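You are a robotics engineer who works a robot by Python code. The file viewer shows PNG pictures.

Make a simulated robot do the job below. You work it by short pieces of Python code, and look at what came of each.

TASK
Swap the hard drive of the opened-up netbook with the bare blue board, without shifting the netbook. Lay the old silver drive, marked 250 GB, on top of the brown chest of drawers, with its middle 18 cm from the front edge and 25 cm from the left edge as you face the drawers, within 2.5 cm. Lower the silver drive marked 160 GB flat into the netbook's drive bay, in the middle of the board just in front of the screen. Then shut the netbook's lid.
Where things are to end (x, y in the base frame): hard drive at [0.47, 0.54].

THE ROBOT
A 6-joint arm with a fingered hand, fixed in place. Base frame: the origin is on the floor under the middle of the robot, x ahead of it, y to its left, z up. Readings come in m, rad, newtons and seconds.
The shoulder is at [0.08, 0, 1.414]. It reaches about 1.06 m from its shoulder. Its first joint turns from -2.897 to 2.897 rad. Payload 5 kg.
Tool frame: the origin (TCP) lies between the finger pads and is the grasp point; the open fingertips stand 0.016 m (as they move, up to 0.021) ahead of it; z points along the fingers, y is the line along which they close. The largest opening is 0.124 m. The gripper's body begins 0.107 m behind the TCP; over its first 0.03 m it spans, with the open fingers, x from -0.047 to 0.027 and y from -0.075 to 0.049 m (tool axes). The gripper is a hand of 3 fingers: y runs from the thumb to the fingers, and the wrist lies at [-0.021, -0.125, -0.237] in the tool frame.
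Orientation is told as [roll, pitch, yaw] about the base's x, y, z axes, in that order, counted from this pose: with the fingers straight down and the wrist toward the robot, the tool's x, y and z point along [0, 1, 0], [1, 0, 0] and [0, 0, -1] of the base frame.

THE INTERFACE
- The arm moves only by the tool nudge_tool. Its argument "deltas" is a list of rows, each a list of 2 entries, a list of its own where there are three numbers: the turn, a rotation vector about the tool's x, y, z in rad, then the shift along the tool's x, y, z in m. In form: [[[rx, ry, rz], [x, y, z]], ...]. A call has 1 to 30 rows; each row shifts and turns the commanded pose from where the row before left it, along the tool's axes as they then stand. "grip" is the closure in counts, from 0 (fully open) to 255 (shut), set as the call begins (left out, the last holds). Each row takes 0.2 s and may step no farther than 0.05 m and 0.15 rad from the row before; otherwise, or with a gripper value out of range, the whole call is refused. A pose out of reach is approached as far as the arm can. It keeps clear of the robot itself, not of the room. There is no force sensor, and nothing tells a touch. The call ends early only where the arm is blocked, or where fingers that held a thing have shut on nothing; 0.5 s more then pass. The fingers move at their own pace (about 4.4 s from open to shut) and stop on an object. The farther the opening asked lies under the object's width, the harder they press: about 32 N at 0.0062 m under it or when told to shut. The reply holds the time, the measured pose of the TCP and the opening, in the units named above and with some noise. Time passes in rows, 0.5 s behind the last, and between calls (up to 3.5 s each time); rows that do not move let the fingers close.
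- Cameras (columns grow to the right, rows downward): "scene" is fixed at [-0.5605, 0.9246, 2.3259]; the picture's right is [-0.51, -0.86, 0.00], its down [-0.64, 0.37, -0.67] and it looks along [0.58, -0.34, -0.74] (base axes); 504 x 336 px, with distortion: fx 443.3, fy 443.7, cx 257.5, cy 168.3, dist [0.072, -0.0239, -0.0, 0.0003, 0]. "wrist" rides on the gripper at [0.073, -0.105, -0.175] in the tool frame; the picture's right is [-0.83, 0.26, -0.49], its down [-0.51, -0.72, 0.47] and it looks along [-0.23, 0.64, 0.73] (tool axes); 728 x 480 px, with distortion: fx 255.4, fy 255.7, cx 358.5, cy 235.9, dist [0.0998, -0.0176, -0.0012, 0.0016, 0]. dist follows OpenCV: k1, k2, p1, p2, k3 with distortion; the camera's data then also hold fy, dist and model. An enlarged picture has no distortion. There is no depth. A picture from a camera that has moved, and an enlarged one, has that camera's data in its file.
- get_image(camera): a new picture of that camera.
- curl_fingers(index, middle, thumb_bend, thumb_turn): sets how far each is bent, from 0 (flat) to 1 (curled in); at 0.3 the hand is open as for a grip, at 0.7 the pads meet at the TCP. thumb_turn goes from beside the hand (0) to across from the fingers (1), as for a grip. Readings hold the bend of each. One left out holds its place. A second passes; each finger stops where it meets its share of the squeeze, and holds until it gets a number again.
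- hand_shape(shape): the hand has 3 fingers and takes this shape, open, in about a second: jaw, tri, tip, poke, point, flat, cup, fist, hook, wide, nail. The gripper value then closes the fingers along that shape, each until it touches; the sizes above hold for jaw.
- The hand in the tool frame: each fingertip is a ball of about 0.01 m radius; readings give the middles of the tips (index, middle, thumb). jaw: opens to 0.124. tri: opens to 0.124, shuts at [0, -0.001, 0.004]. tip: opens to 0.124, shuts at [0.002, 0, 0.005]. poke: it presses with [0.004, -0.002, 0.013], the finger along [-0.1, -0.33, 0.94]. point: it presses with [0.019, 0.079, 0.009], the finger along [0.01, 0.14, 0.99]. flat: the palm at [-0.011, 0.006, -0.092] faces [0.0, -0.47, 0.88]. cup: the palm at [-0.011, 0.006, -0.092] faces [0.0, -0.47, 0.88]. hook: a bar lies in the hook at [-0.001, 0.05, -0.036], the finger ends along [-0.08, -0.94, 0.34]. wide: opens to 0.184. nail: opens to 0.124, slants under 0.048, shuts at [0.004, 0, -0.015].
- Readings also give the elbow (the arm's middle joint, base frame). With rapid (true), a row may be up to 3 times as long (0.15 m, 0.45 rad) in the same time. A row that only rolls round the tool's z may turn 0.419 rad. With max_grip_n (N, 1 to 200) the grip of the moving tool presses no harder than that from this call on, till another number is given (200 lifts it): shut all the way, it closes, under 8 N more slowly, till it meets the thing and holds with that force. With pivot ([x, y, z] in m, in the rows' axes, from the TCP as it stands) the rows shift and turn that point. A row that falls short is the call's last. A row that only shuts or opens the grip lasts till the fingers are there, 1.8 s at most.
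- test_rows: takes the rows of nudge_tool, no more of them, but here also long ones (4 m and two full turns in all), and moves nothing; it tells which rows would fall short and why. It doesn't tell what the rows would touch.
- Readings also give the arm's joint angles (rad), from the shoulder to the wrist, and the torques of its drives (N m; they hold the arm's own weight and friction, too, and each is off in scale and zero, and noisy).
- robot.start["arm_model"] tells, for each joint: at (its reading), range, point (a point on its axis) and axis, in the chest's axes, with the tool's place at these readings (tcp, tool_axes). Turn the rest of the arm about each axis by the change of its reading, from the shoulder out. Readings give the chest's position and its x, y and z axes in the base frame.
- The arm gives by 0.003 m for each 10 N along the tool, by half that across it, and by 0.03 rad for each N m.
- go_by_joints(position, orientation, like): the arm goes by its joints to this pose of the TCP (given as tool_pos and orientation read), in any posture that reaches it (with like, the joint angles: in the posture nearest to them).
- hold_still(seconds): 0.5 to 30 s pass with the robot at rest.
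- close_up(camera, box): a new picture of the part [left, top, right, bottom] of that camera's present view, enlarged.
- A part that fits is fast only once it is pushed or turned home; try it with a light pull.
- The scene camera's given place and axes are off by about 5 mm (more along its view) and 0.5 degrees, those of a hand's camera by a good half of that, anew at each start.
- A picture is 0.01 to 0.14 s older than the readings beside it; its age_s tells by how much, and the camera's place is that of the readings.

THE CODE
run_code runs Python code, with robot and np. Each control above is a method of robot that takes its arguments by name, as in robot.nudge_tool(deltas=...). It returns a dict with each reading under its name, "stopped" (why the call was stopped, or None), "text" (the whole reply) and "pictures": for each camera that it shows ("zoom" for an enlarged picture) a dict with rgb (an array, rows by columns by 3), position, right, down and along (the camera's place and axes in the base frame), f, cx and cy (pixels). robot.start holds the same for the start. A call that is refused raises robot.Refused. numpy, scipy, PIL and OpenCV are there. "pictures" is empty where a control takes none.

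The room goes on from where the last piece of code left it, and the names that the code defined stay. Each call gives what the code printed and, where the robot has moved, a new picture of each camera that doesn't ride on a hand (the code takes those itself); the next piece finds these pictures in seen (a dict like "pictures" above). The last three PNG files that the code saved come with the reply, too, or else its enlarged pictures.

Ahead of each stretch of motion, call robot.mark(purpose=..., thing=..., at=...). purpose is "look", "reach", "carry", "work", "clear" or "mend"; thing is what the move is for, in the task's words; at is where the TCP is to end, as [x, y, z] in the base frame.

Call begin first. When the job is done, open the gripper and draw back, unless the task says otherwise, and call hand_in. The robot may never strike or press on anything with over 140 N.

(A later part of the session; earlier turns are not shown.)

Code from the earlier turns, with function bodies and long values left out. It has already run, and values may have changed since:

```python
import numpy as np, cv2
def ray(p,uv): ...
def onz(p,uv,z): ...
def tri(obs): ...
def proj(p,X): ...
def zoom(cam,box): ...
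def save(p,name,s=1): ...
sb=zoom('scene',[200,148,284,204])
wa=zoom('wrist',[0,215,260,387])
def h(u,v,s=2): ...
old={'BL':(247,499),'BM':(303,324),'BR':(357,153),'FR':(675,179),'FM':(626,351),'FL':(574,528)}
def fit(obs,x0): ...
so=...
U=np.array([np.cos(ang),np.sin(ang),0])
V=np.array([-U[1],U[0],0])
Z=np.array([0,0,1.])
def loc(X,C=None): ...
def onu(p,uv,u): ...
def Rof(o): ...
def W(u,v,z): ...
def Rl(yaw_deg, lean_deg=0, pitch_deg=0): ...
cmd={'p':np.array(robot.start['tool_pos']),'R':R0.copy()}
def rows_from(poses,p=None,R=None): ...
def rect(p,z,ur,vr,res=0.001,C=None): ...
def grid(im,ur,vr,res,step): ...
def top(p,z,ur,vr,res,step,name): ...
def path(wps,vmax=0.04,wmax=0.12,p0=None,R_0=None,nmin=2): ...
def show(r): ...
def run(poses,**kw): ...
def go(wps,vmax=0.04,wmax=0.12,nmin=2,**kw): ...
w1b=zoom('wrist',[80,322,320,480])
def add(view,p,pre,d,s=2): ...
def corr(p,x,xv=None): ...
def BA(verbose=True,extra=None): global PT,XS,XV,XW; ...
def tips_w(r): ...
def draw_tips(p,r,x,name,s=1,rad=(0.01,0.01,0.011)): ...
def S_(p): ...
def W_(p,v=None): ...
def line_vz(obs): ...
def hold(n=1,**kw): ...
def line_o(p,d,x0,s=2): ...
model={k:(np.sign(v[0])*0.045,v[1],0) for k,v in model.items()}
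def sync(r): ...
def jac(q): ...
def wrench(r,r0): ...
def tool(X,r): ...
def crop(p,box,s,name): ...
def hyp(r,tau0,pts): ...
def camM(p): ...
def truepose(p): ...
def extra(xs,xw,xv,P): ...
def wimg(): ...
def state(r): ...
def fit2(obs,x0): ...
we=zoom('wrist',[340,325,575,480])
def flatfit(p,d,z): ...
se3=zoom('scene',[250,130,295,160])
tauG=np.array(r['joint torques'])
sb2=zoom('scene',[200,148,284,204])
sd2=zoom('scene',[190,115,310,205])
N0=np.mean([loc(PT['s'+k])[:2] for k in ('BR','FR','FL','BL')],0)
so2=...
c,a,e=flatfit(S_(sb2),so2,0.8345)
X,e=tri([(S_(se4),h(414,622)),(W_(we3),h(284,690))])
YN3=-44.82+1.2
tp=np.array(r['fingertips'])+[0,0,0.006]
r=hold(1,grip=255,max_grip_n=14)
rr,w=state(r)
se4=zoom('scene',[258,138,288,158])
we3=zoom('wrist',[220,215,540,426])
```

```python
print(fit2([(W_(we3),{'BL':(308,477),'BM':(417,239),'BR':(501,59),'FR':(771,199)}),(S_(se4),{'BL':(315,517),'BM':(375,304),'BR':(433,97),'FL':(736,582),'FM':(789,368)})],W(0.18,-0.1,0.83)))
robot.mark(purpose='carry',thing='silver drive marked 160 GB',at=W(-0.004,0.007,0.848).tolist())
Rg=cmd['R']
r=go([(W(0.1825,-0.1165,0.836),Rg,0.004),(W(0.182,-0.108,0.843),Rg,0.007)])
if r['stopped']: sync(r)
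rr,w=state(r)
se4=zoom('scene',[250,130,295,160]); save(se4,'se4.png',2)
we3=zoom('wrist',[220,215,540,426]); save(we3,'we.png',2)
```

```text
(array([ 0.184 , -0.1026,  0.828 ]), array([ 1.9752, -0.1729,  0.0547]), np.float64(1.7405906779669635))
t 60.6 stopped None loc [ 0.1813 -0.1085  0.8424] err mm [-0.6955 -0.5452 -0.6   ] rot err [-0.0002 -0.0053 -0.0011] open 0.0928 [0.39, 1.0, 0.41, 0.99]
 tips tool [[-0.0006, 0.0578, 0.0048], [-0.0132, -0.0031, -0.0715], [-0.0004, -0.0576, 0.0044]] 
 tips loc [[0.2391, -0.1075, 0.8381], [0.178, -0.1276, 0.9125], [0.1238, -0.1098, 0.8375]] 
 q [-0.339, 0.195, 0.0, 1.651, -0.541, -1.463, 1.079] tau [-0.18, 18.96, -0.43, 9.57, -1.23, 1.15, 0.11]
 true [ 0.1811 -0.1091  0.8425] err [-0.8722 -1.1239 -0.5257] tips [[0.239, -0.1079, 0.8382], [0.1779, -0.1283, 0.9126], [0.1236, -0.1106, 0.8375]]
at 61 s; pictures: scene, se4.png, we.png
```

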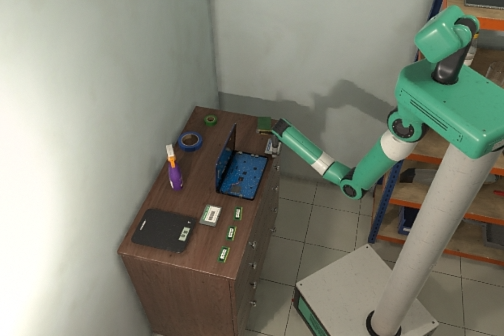

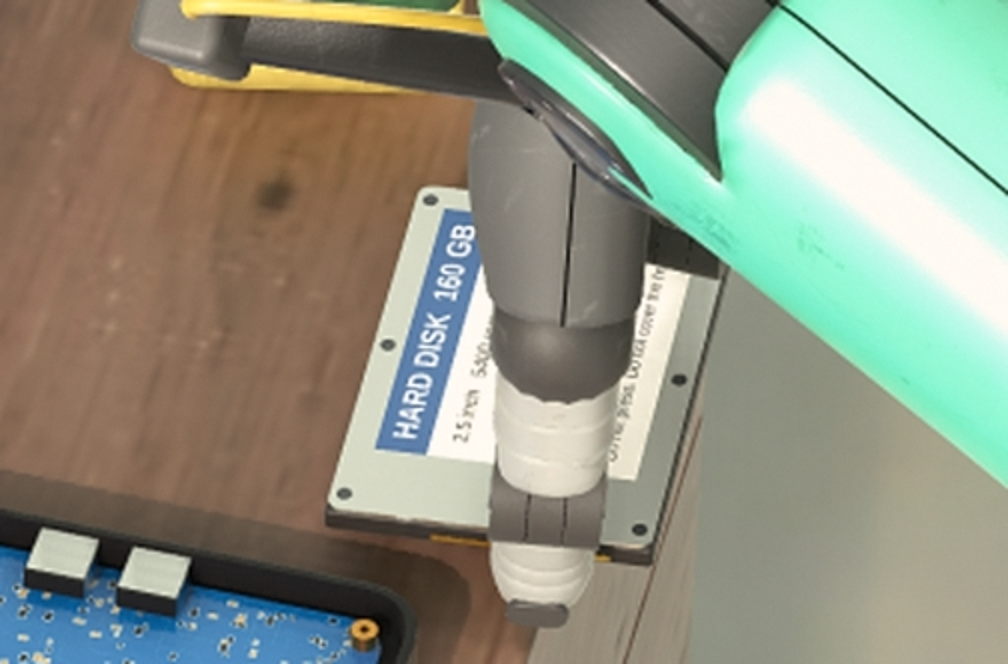

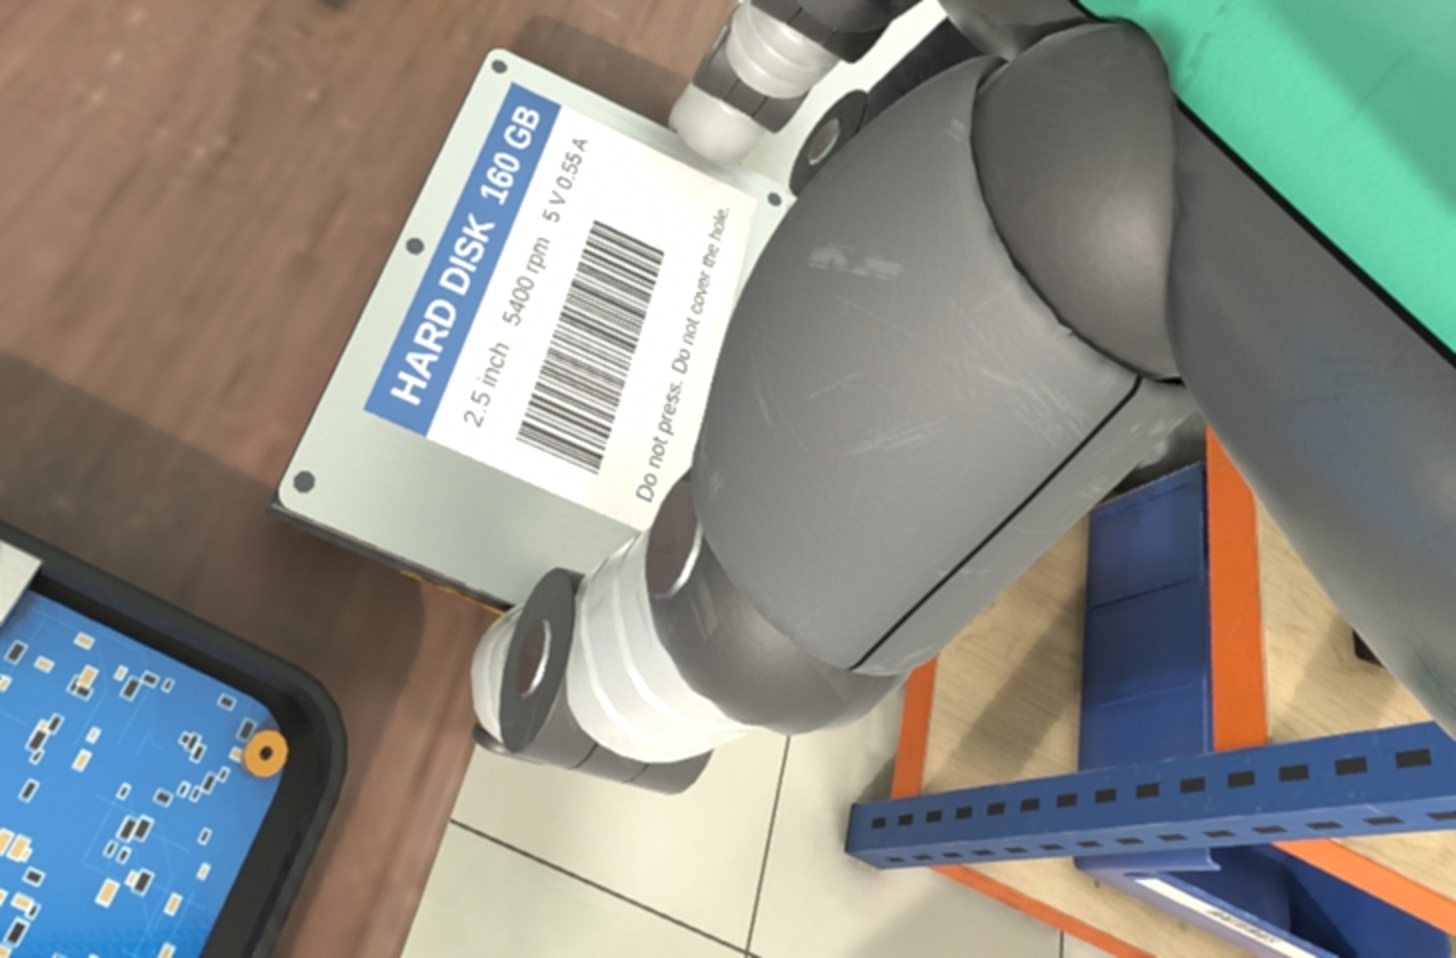

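```python
print(fit2([(W_(we3),{'BL':(304,482),'BM':(414,245),'BR':(499,66),'FR':(774,199)}),(S_(se4),{'BL':(344,493),'BM':(387,344),'BR':(430,200),'FL':(640,529),'FM':(679,380)})],W(0.18,-0.1,0.83)))
YB=-44.82-1.3
Rb=Rl(YB,7,-0.3)
r=go([(W(0.175,-0.095,0.872),Rg,0.016),(W(0.11,-0.055,0.888),Rl(YN3-1,6,-0.4),0.028),(W(0.015,-0.003,0.88),Rb,0.028),(W(-0.004,0.0075,0.860),Rb,0.014)])
if r['stopped']: sync(r)
rr,w=state(r); tauH=np.array(r['joint torques'])
se4=zoom('scene',[219,156,264,186]); save(se4,'se4.png',2)
we3=zoom('wrist',[220,215,540,426]); save(we3,'we.png',2)
```

```text
(array([ 0.181 , -0.0945,  0.8402]), array([ 2.0253,  0.524 , -2.503 ]), np.float64(1.164454482184425))
t 63.5 stopped None loc [-0.0036  0.0053  0.8577] err mm [ 0.3993 -2.1852 -2.3   ] rot err [ 0.0013 -0.0032 -0.0004] open 0.0914 [0.39, 1.0, 0.41, 0.99]
 tips tool [[-0.0006, 0.0568, 0.0053], [-0.0132, -0.0031, -0.0715], [0.0, -0.0569, 0.0038]] 
 tips loc [[0.0532, 0.0041, 0.8526], [-0.0075, -0.0162, 0.9271], [-0.0605, 0.0071, 0.8537]] 
 q [-0.744, 0.36, 0.0, 1.461, -0.651, -1.662, 1.473] tau [0.14, 21.63, -0.65, 9.81, -1.38, 0.8, 0.05]
 true [-0.0035  0.0083  0.8592] err [ 0.5071  0.8058 -0.7601] tips [[0.0533, 0.0072, 0.8541], [-0.0073, -0.0133, 0.9286], [-0.0604, 0.01, 0.8552]]
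at 64 s; pictures: scene, se4.png, we.png
```

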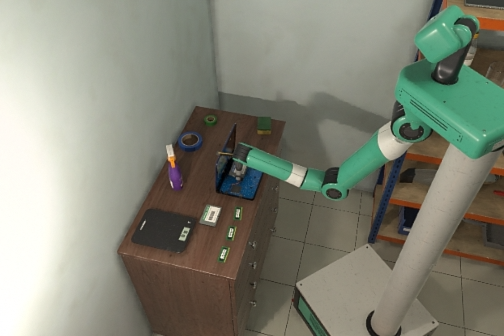

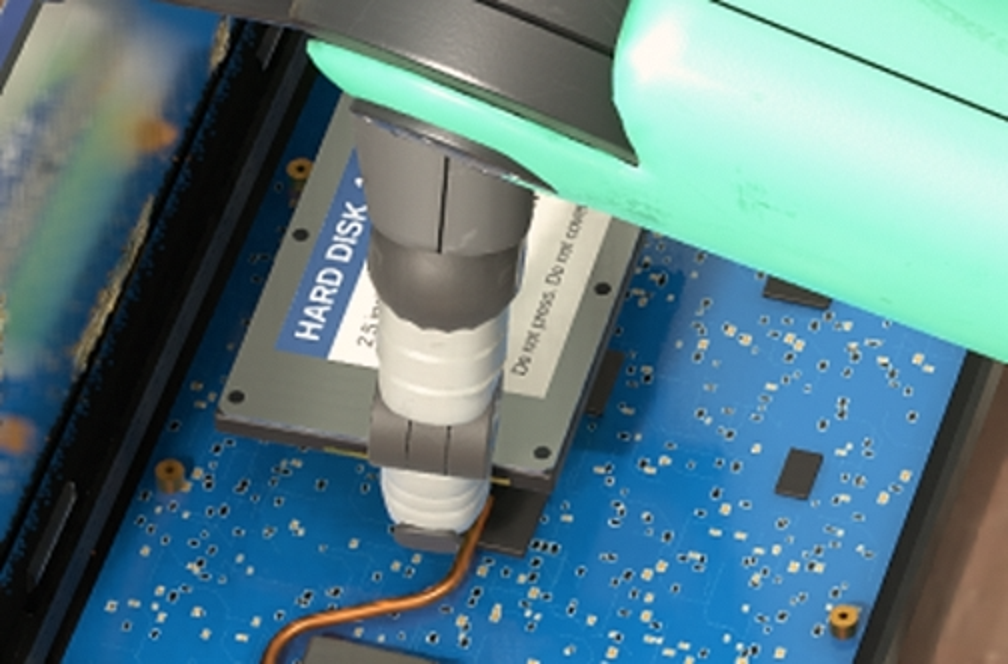

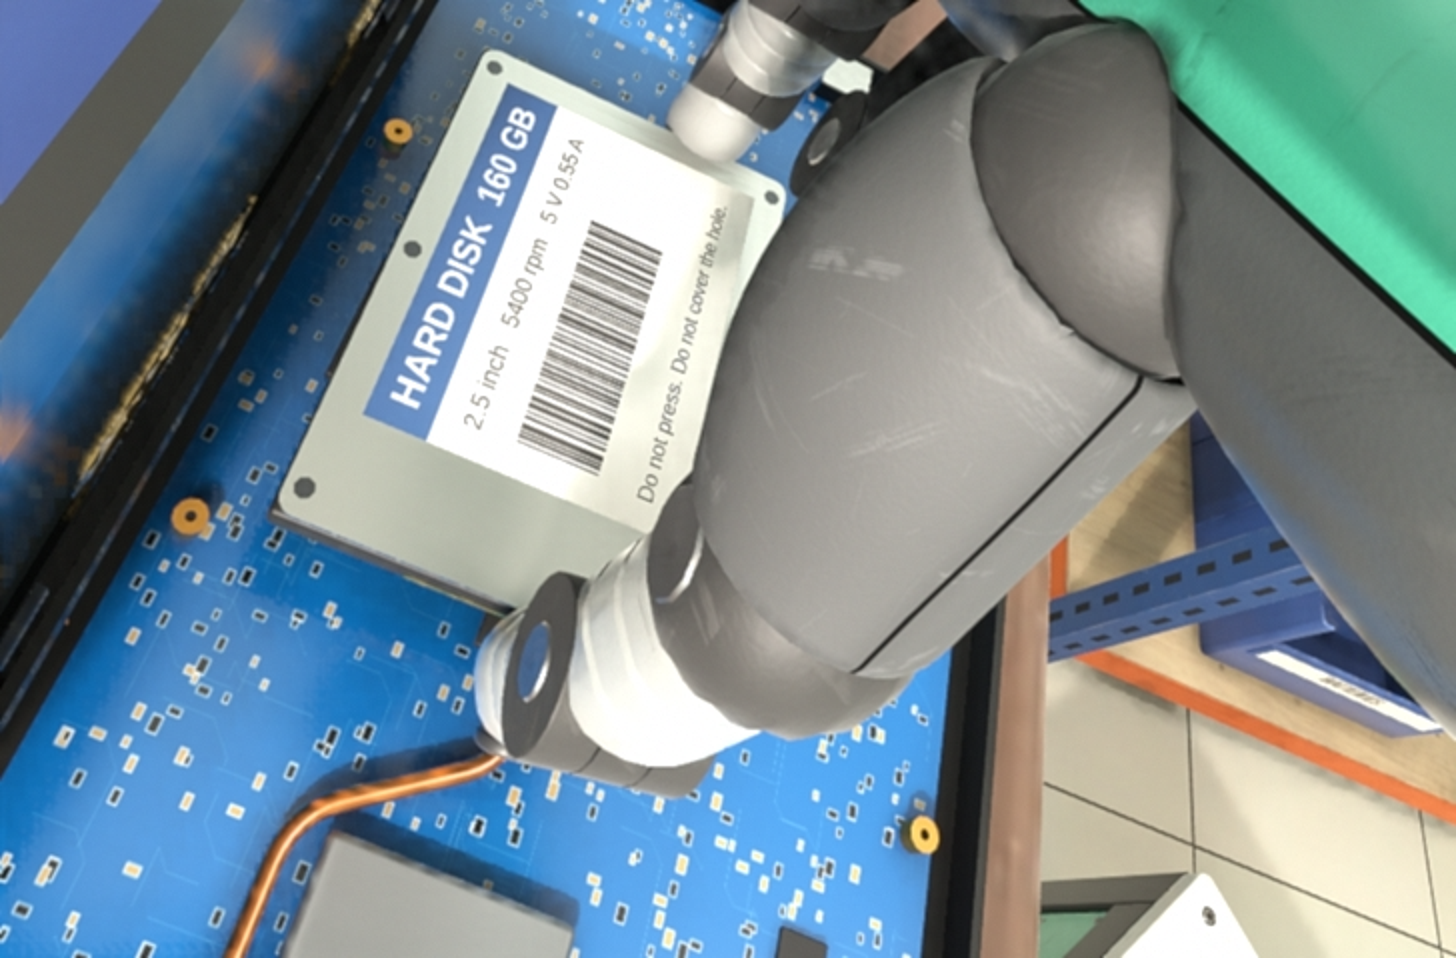

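```python
c,e,res=fit2([(W_(we3),{'BL':(304,487),'BM':(412,248),'BR':(494,67),'FR':(771,197)}),(S_(se4),{'BL':(236,397),'BM':(301,234),'FL':(542,453),'FM':(602,289)})],W(0,0.02,0.855)); print(c,e,res)
print('netbook by wrist',flatfit(W_(we3),{'sB3':(190,516),'sB2':(398,131),'sF3':(924,834)},0.8345))
d=np.array([-0.004,0.0212])-c[:2]; print(d)
d=np.clip(d,-0.003,0.003)
Rb=Rl(YB,8,0.2)
r=go([(W(-0.004+d[0],0.0075+d[1],0.8468),Rb)],vmax=0.006)
rr,w=state(r); tp=np.array(r['fingertips'])+[0,0,0.008]; print(hyp(r,tauH,[tp[2],tp[0]]))
se4=zoom('scene',[219,156,264,186]); save(se4,'se4.png',2)
we3=zoom('wrist',[220,215,540,426]); save(we3,'we.png',2)
```

```text
[-0.0016  0.0229  0.8543] [ 0.1908 -0.2802 -0.7629] 1.612939396246162
netbook by wrist (array([-0.0137, -0.0022]), np.float64(-1.16), np.float64(0.00059))
[-0.0024 -0.0017]
t 64.7 stopped None loc [-0.0054  0.0044  0.8468] err mm [ 1.0313 -1.4254  0.    ] rot err [-0.0024 -0.0026 -0.0008] open 0.0906 [0.39, 1.0, 0.42, 0.99]
 tips tool [[-0.0006, 0.0568, 0.0053], [-0.0132, -0.0031, -0.0715], [0.0007, -0.0573, 0.003]] 
 tips loc [[0.0514, 0.0033, 0.8414], [-0.0089, -0.0184, 0.9158], [-0.0626, 0.0067, 0.844]] 
 q [-0.744, 0.342, 0.0, 1.454, -0.641, -1.63, 1.499] tau [-0.23, 20.76, -0.63, 7.88, -1.12, 0.76, 0.09]
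 true [-0.006   0.0058  0.8469] err [ 0.4496 -0.0352  0.0687] tips [[0.0508, 0.0047, 0.8413], [-0.0093, -0.0168, 0.916], [-0.0632, 0.0081, 0.8442]]
(array([ 0.2, -1.7,  4.2,  0.3,  0.7, -0.9]), 13.7)
at 65 s; pictures: scene, se4.png, we.png
```

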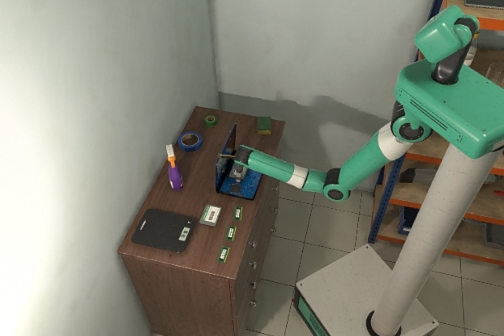

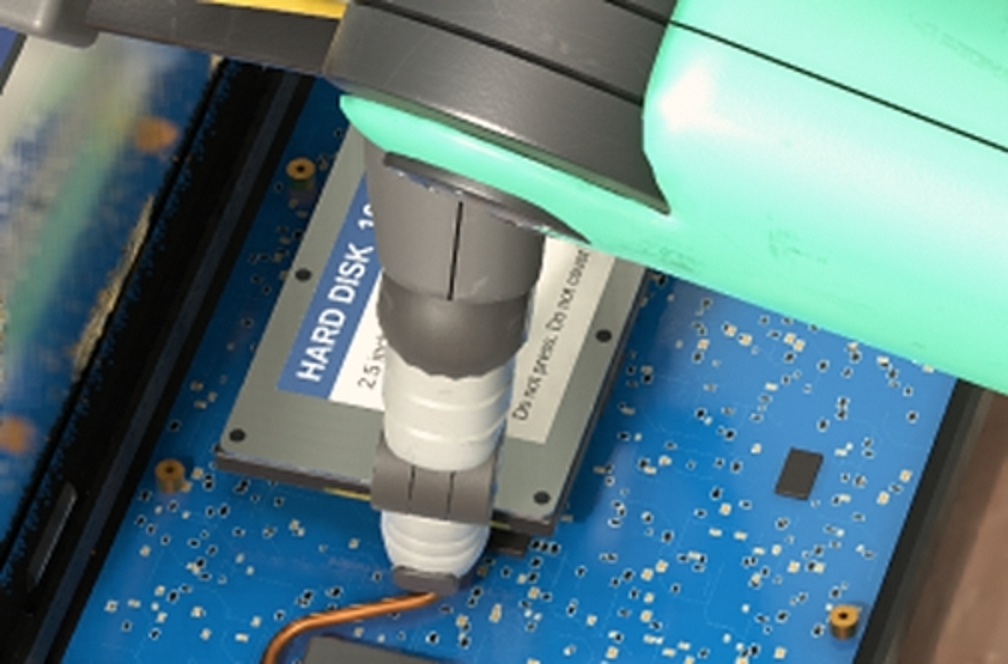

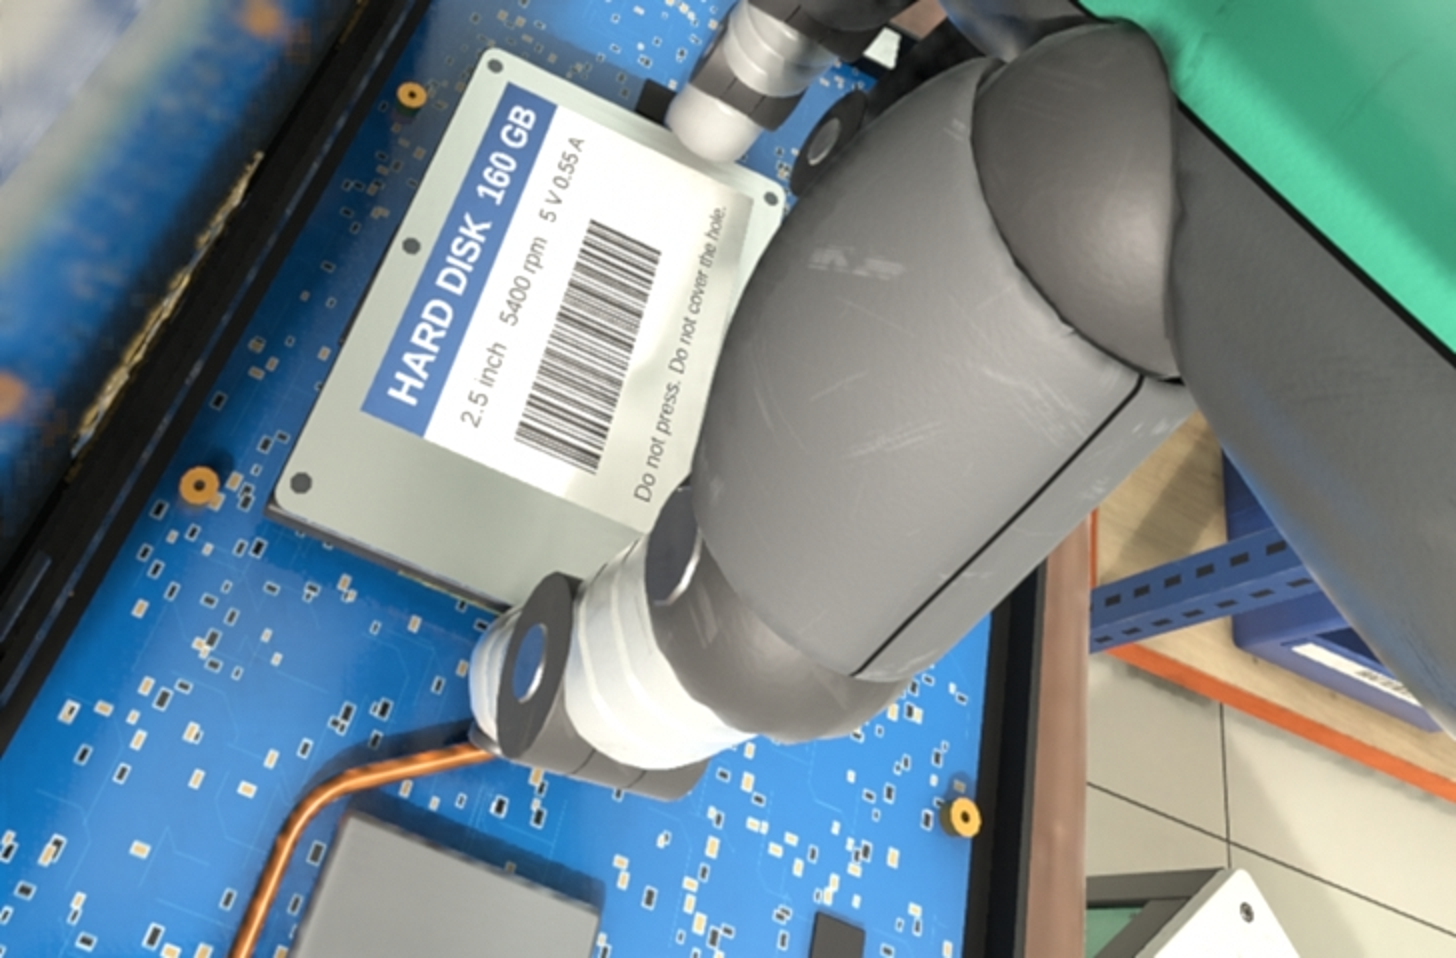

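```python
robot.mark(purpose='clear',thing='silver drive marked 160 GB',at=W(-0.003,0.008,0.90).tolist())
p=cmd['p'].copy(); R=cmd['R']
r=run([(p+0.0005*Z,R),(p+0.001*Z,R),(p+0.0015*Z,R),(p+0.003*Z,R),(p+0.010*Z,R),(p+0.025*Z,R),(p+0.043*Z+0.002*U+0.001*V,R),(p+0.054*Z+0.003*U+0.002*V,R)],grip=24)
rr,w=state(r)
se4=zoom('scene',[219,156,264,186]); save(se4,'se4.png',2)
we3=zoom('wrist',[180,255,520,479]); save(we3,'we.png',2)
NC=np.array([-0.015,-0.0039]); NA=np.radians(-1.38); YL=-44.82-1.38
def NB(a,b,z): return W(NC[0]+a*np.cos(NA)-b*np.sin(NA),NC[1]+a*np.sin(NA)+b*np.cos(NA),z)
HB,HZ=0.0844,0.843
def lidpose(al,s,off,a=0.0,lean=0):
    al=np.radians(al); R=Rl(YL,lean,-0.6)
    c=NB(a,HB-s*np.cos(al)+off*np.sin(al),HZ+s*np.sin(al)+off*np.cos(al))
    return c-R@np.array([0,0,0.0042]),R
for a in (0,0.02,0.04):
  for lean in (0,4):
    t_=robot.test_rows(deltas=rows_from([(NB(a,0.04,1.035),Rl(YL,lean+2)),(NB(a,0.095,1.04),Rl(YL,lean)),lidpose(85.3,0.16,0.022,a,lean),lidpose(60,0.152,0.017,a,lean),lidpose(30,0.146,0.016,a,lean),lidpose(0,0.14,0.015,a,lean)])); print(a,lean,t_['text'][:260])
```

```text
t 67.6 stopped None loc [-0.0038  0.0074  0.8996] err mm [-0.4037 -0.4604 -1.2   ] rot err [-0.0044 -0.0026 -0.0011] open 0.109 [0.33, 0.93, 0.35, 0.98]
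 tips tool [[0.0002, 0.066, 0.0054], [-0.0127, -0.005, -0.0566], [-0.0005, -0.0663, 0.0028]] 
 tips loc [[0.0622, 0.0069, 0.8943], [-0.0093, -0.0128, 0.9539], [-0.0701, 0.0087, 0.8967]] 
 q [-0.74, 0.372, 0.0, 1.559, -0.651, -1.733, 1.415] tau [0.09, 22.39, -0.56, 8.55, -1.27, 0.74, 0.01]
 true [-0.0035  0.0096  0.9012] err [-0.0477  1.7674  0.4026] tips [[0.0625, 0.0091, 0.8957], [-0.0087, -0.0106, 0.9555], [-0.0697, 0.0109, 0.8985]]
0 0 every row is in reach
fingertips at the last pose, as now bent (base frame): [[0.597, 0.229, 0.858], [0.538, 0.272, 0.919], [0.505, 0.325, 0.859]]
0 4 every row is in reach
fingertips at the last pose, as now bent (base frame): [[0.597, 0.229, 0.858], [0.535, 0.269, 0.918], [0.505, 0.325, 0.858]]
0.02 0 every row is in reach
fingertips at the last pose, as now bent (base frame): [[0.611, 0.215, 0.858], [0.552, 0.257, 0.919], [0.519, 0.311, 0.858]]
0.02 4 every row is in reach
fingertips at the last pose, as now bent (base frame): [[0.611, 0.215, 0.858], [0.549, 0.255, 0.918], [0.519, 0.311, 0.858]]
0.04 0 every row is in reach
fingertips at the last pose, as now bent (base frame): [[0.625, 0.2, 0.858], [0.566, 0.243, 0.919], [0.533, 0.296, 0.858]]
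0.04 4 every row is in reach
fingertips at the last pose, as now bent (base frame): [[0.625, 0.2, 0.858], [0.563, 0.24, 0.918], [0.533, 0.296, 0.858]]
at 68 s; pictures: scene, se4.png, we.png
```

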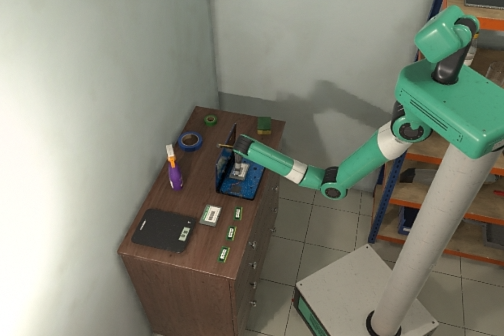

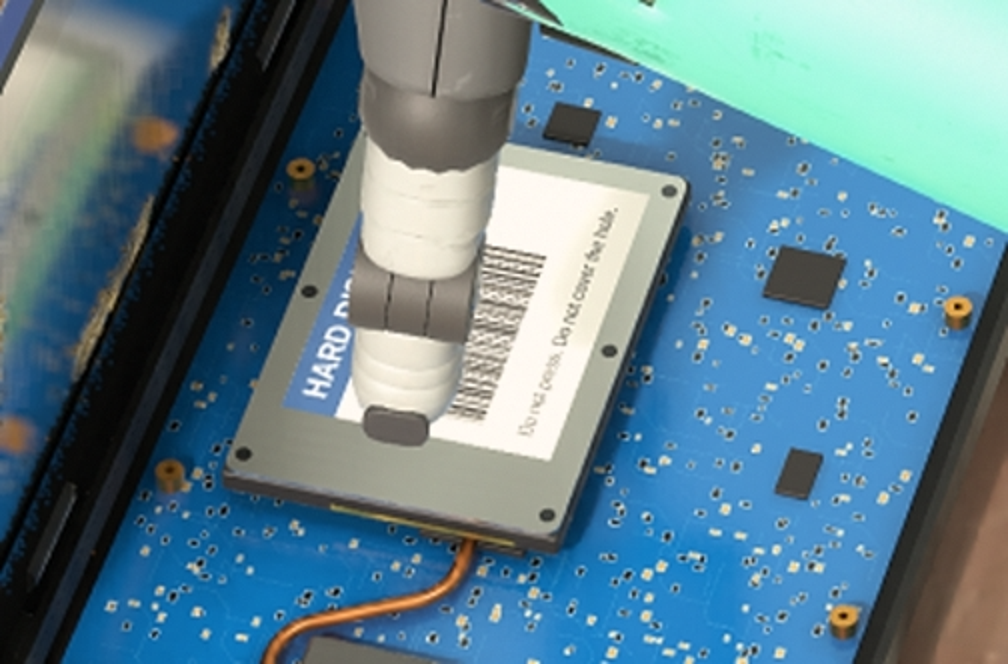

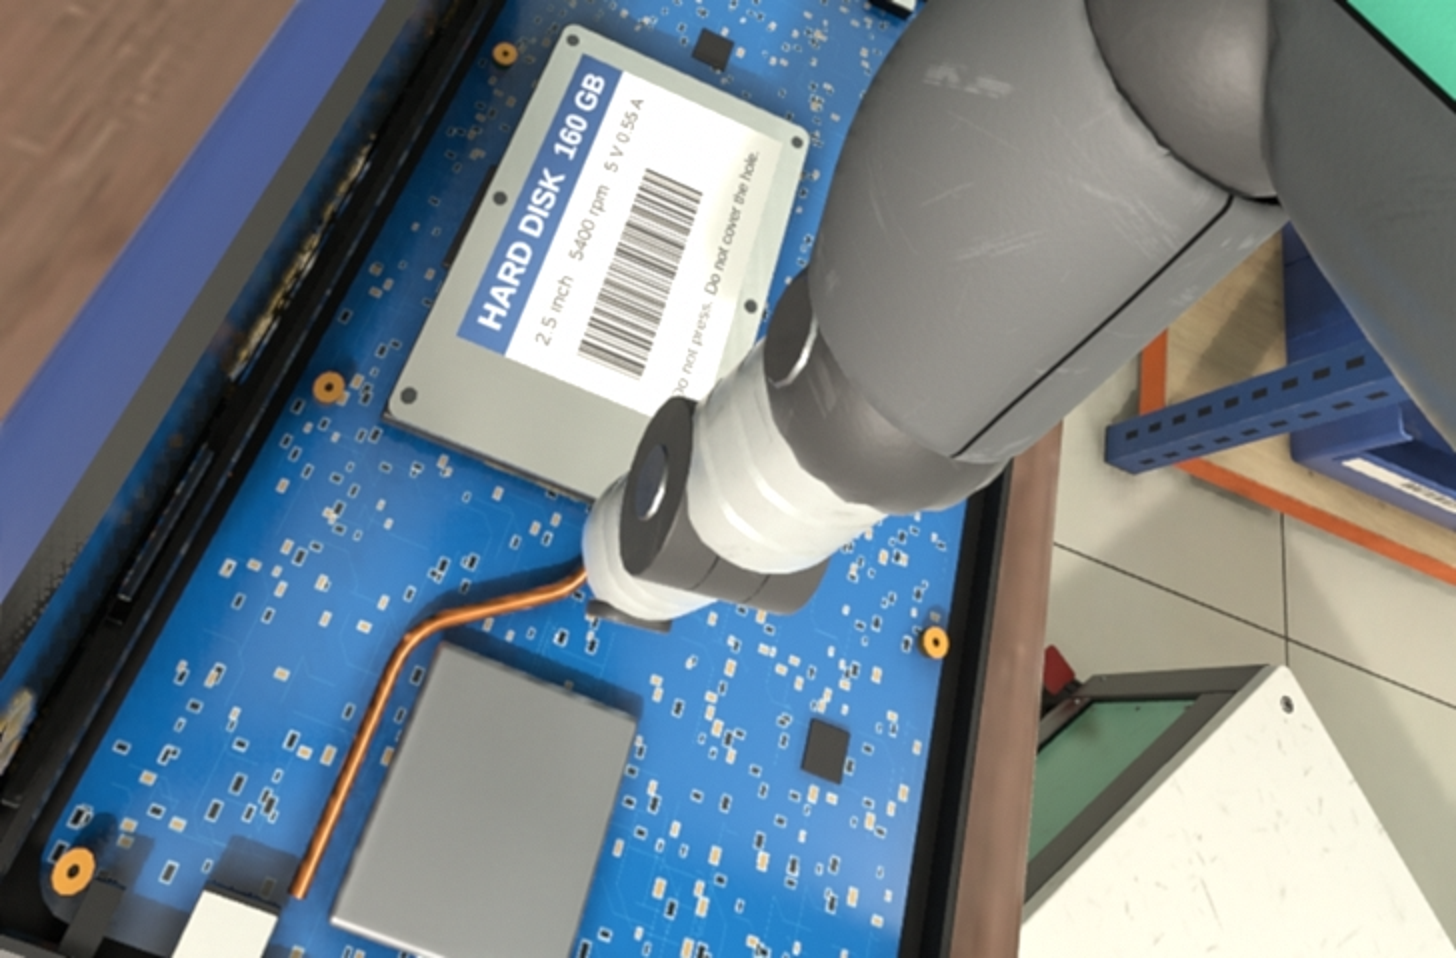

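```python
ds={'BL':(243,454),'BM':(309,291),'FL':(547,515),'FM':(609,351),'FR':(669,191)}
dw={'BL':(409,395),'BM':(500,198),'BR':(573,40),'FR':(797,142),'FM':(750,306)}
print(fit2([(W_(we3),dw),(S_(se4),ds)],W(0,0.02,0.845)))
print(fit2([(S_(se4),ds)],W(0,0.02,0.845)))
c,a,e=flatfit(S_(se4),ds,0.842); print(c,a,e)
n,na,e=flatfit(S_(se4),{'sB3':(170,469),'sB2':(301,168),'sF3':(843,616),'sF2':(958,306)},0.8345); print(n,na,e)
Rn=np.array([[np.cos(NA),np.sin(NA)],[-np.sin(NA),np.cos(NA)]])
print('new in netbook frame',Rn@(c-n),'old was',loc(np.mean([PT['o'+k] for k in old],0))[:2]-N0)
```

```text
(array([-0.0036,  0.0215,  0.8384]), array([-0.2855,  0.0228,  0.0931]), np.float64(3.135690157417997))
(array([-0.0077,  0.0195,  0.8439]), array([-0.5213,  0.1012, -0.0075]), np.float64(0.12866350431607998))
[-0.0063  0.0199] -0.55 8e-05
[-0.0143 -0.004 ] -1.34 0.00016
new in netbook frame [0.0074 0.0241] old was [0.0111 0.0313]
at 68 s; pictures: none, as the robot has not moved
```

```python
p0,Rq=lidpose(85.3,0.158,0.021,0,1)
robot.mark(purpose='reach',thing="netbook's lid",at=p0.tolist())
r=go([(NB(0.008,0.030,1.01),Rl(YL,5),0.035),(NB(0.004,0.060,1.04),Rl(YL,3),0.025),(NB(0,0.094,1.034),Rq,0.02),(p0,Rq,0.014)])
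tauI=np.array(r['joint torques'])
robot.mark(purpose='work',thing="netbook's lid",at=lidpose(0,0.14,0.015,0,1)[0].tolist())
r=run([lidpose(al,s,off,0,1) for al,s,off in ((85.3,0.1575,0.018),(83.5,0.156,0.017),(80,0.1545,0.017),(75.5,0.153,0.017),(71,0.1515,0.017),(68,0.1505,0.0168))])
rr,w=state(r); tp=np.array(r['fingertips']); print(hyp(r,tauI,[tp[2],tp[0]]))
sb2=zoom('scene',[200,148,284,204]); save(sb2,'sb2.png',2); save(w,'w.png',1)
```

```text
t 70.1 stopped None loc [-0.011   0.0872  1.006 ] err mm [ 1.8407 -1.1627 -0.3885] rot err [ 0.0045 -0.0045  0.0005] open 0.109 [0.33, 0.93, 0.35, 0.98]
 tips tool [[0.0002, 0.066, 0.0054], [-0.0127, -0.005, -0.0566], [-0.0005, -0.0663, 0.0028]] 
 tips loc [[0.055, 0.0859, 1.001], [-0.0166, 0.0739, 1.0624], [-0.0773, 0.0884, 1.0028]] 
 q [-0.763, 0.721, 0.0, 1.271, -0.695, -1.892, 1.314] tau [-0.08, 28.57, -0.57, 8.6, -1.22, 0.76, 0.11]
t 71.7 stopped None loc [-0.0125  0.0394  0.9925] err mm [ 1.4512 -0.1879 -0.5337] rot err [0.0054 0.0005 0.0036] open 0.1108 [0.33, 0.93, 0.34, 0.98]
 tips tool [[0.0002, 0.066, 0.0054], [-0.0127, -0.005, -0.0566], [0.0002, -0.0668, 0.0039]] 
 tips loc [[0.0535, 0.0379, 0.9874], [-0.0182, 0.0259, 1.0488], [-0.0793, 0.0415, 0.9883]] 
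 q [-0.763, 0.586, 0.0, 1.477, -0.709, -1.944, 1.271] tau [-0.47, 25.38, -0.46, 7.46, -1.32, 0.3, -0.14]
 true [-0.0133  0.0389  0.9923] err [ 0.6638 -0.6864 -0.7627] tips [[0.0527, 0.0375, 0.9871], [-0.0189, 0.0253, 1.0486], [-0.0801, 0.0409, 0.9881]]
(array([ 0.5,  1.8,  6.9,  0.4,  0.1, -3.4]), 2.3)
at 72 s; pictures: scene, sb2.png, w.png
```

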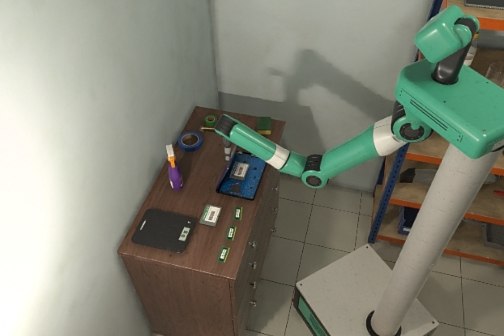

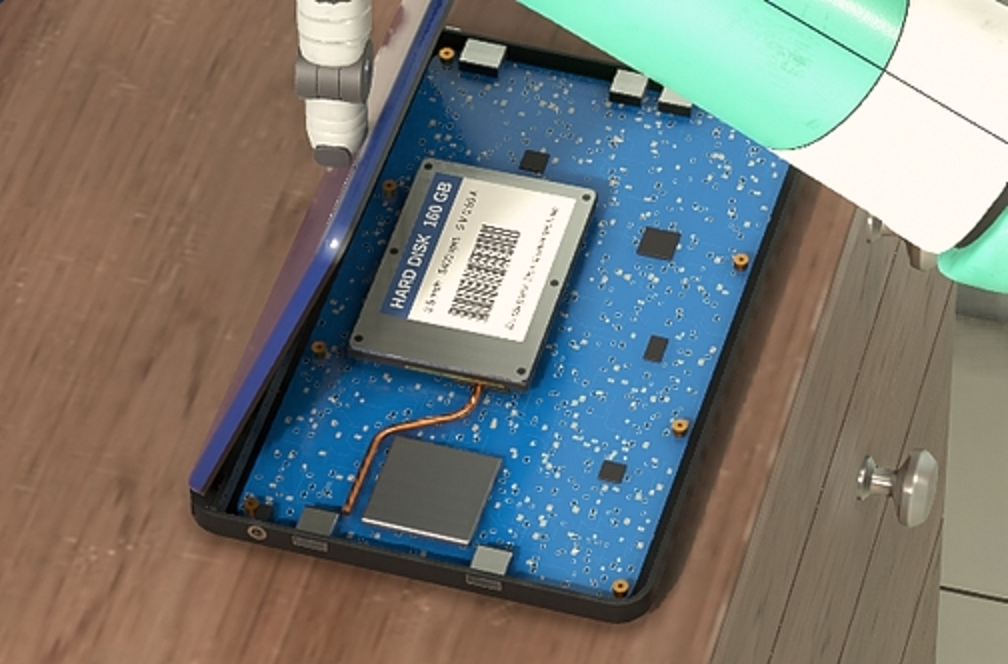

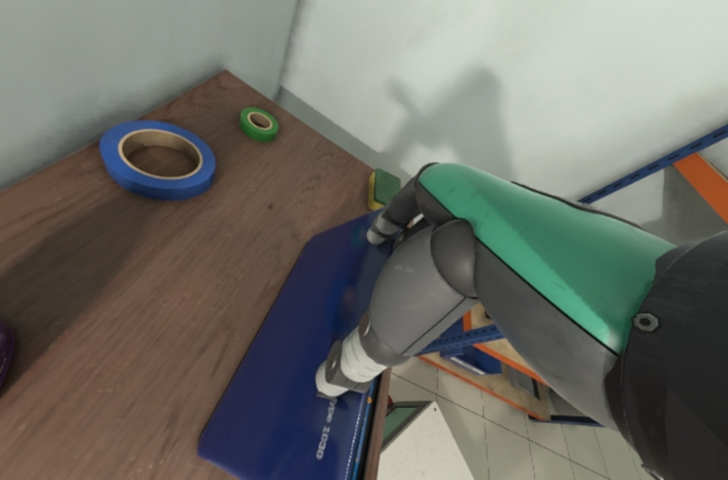

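```python
als=[65,60,54,48,42,36,30,24,18,13,9,6,4.5]
poses=[lidpose(al,np.interp(al,[0,68],[0.139,0.1505]),np.interp(al,[0,68],[0.015,0.0168]),0,np.interp(al,[40,68],[3,1])) for al in als]
t_=robot.test_rows(deltas=rows_from(poses)); print(t_['text'][:100])
assert t_['text'].startswith('every row')
r=run(poses)
rr,w=state(r)
sb2=zoom('scene',[200,148,284,204]); save(sb2,'sb2.png',2); save(w,'w.png',1)
sl=zoom('scene',[214,178,262,210]); save(sl,'sl.png',2)
```

```text
every row is in reach
fingertips at the last pose, as now bent (base frame): [[0.599, 0.23, 0.869], 
t 74.5 stopped None loc [-0.0153 -0.0589  0.8728] err mm [ 1.0861 -1.0072 -0.432 ] rot err [-0.0007 -0.0034  0.0031] open 0.1093 [0.33, 0.93, 0.35, 0.98]
 tips tool [[0.0002, 0.066, 0.0054], [-0.0127, -0.005, -0.0566], [0.0, -0.0673, 0.0023]] 
 tips loc [[0.0508, -0.0602, 0.8681], [-0.0213, -0.0741, 0.9287], [-0.0825, -0.0569, 0.8698]] 
 q [-0.764, 0.251, 0.0, 1.662, -0.677, -1.805, 1.391] tau [-0.17, 18.41, -0.52, 8.57, -1.37, 0.71, 0.15]
 true [-0.0155 -0.057   0.8732] err [ 0.8383  0.8801 -0.0239] tips [[0.0505, -0.0582, 0.8684], [-0.0214, -0.0723, 0.9291], [-0.0828, -0.0551, 0.8703]]
at 75 s; pictures: scene, sb2.png, w.png, sl.png
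```

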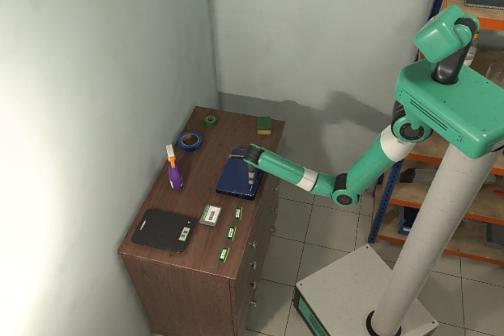

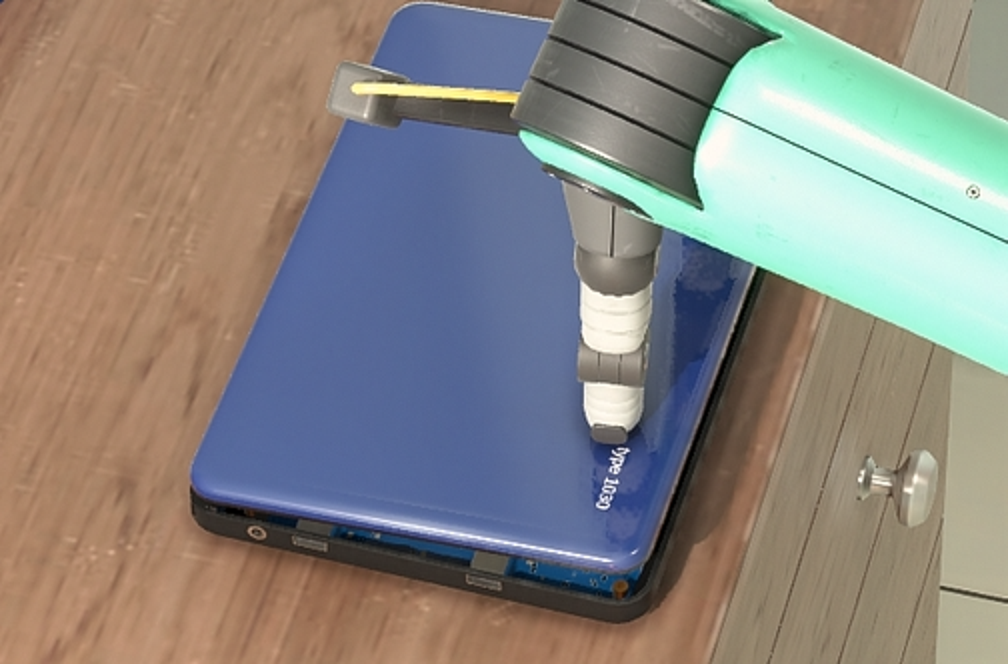

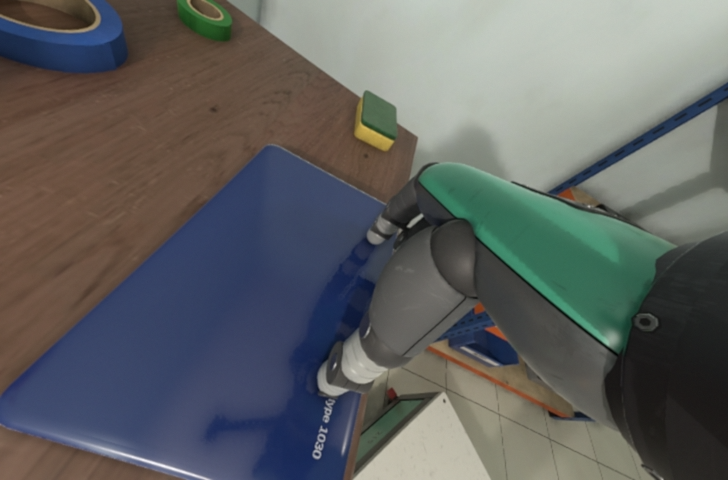

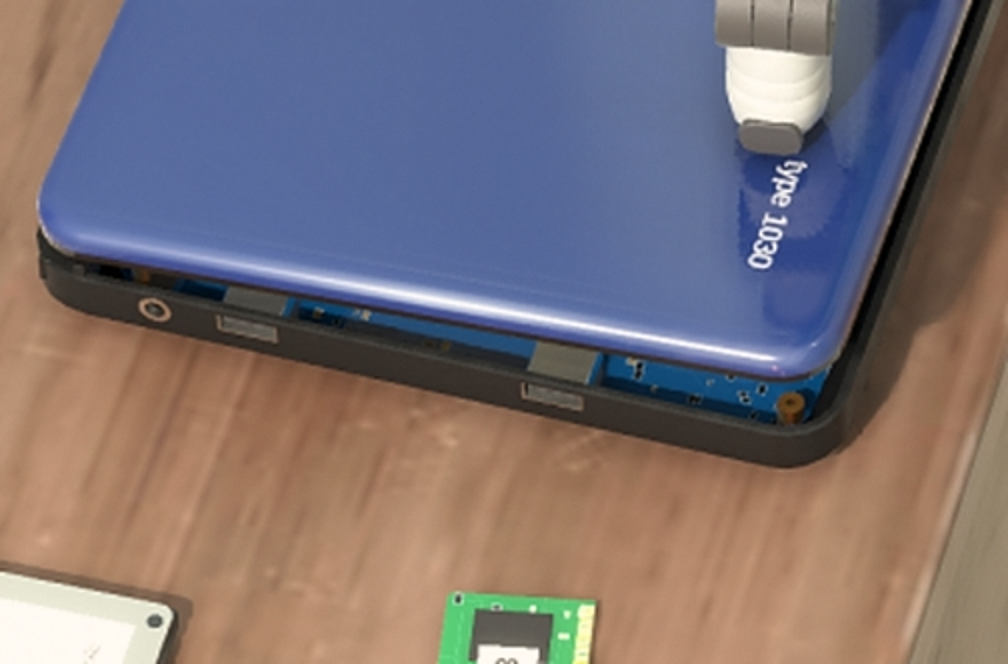

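```python
tauJ=np.array(r['joint torques'])
r=go([(cmd['p']-0.013*Z-0.001*V,cmd['R'])],vmax=0.005)
rr,w=state(r); tp=np.array(r['fingertips'])+[0,0,0.008]; print(hyp(r,tauJ,[tp[2],tp[0]]))
sl=zoom('scene',[214,178,262,210]); save(sl,'sl.png',2)
```

```text
t 75.7 stopped None loc [-0.0145 -0.0591  0.8622] err mm [ 1.8633 -0.2217  1.968 ] rot err [ 0.0024 -0.0044  0.0012] open 0.1101 [0.33, 0.93, 0.34, 0.98]
 tips tool [[0.0002, 0.066, 0.0054], [-0.0127, -0.005, -0.0566], [0.0, -0.0673, 0.0023]] 
 tips loc [[0.0516, -0.0603, 0.8573], [-0.0203, -0.0743, 0.9181], [-0.0817, -0.0572, 0.8594]] 
 q [-0.763, 0.244, 0.0, 1.646, -0.67, -1.784, 1.405] tau [-0.58, 16.4, -0.49, 7.08, -0.59, 0.38, -0.11]
 true [-0.0151 -0.0586  0.8635] err [1.1953 0.2323 3.3156] tips [[0.0509, -0.0599, 0.8586], [-0.0209, -0.074, 0.9194], [-0.0824, -0.0568, 0.8608]]
(array([ 0.3,  2. , -0.3,  0.3, -1.2,  3.4]), 0.5)
at 76 s; pictures: scene, sl.png
```

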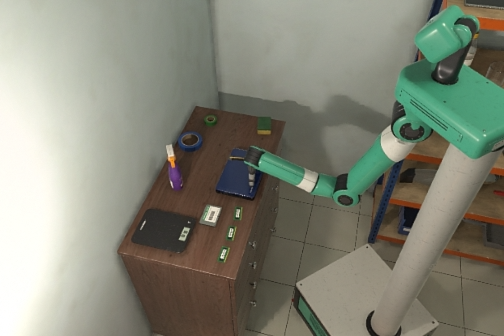

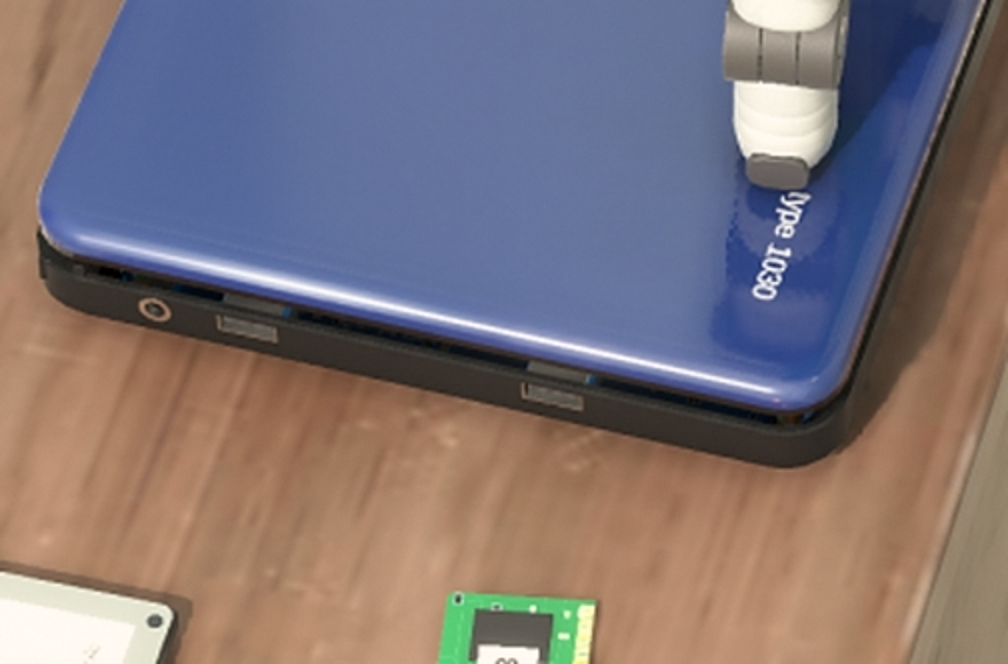

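```python
end=NB(0.03,-0.17,0.98)
robot.mark(purpose='clear',thing="netbook's lid",at=end.tolist())
poses=path([(cmd['p']+0.035*Z-0.005*V,cmd['R'],0.018),(end,Rl(YL+3,14),0.035)])
t_=robot.test_rows(deltas=rows_from(poses)); print(t_['text'][:200]); assert t_['text'].startswith('every row')
r=run(poses,grip=0)
sl=zoom('scene',[214,178,262,210]); save(sl,'sl.png',2)
zf=zoom('scene',[110,90,310,290]); save(zf,'zf.png',2)
w=wimg(); save(w,'w.png',1)
print('jack shift',loc(onz(S_(sl),h(153,309),0.831))-loc(onz(S_(sb),h(266,527),0.831)))
```

```text
every row is in reach
fingertips at the last pose, as now bent (base frame): [[0.539, 0.131, 0.976], [0.468, 0.16, 1.033], [0.442, 0.222, 0.978]]
t 78.0 stopped None loc [ 0.0115 -0.1767  0.9813] err mm [ 0.5575 -2.0988  1.3   ] rot err [ 0.0024 -0.0043 -0.0014] open 0.1154 [0.31, 0.93, 0.34, 0.97]
 tips tool [[-0.0001, 0.0683, 0.0044], [-0.0127, -0.005, -0.0566], [0.001, -0.0722, 0.0022]] 
 tips loc [[0.0797, -0.1737, 0.9769], [0.0073, -0.2026, 1.0333], [-0.0608, -0.1774, 0.9795]] 
 q [-0.656, -0.023, 0.0, 2.302, -0.627, -1.864, 1.175] tau [0.63, 10.21, -0.67, 7.97, -0.95, 1.25, 0.06]
jack shift [-0.0031  0.0028  0.    ]
at 78 s; pictures: scene, sl.png, zf.png, w.png
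```

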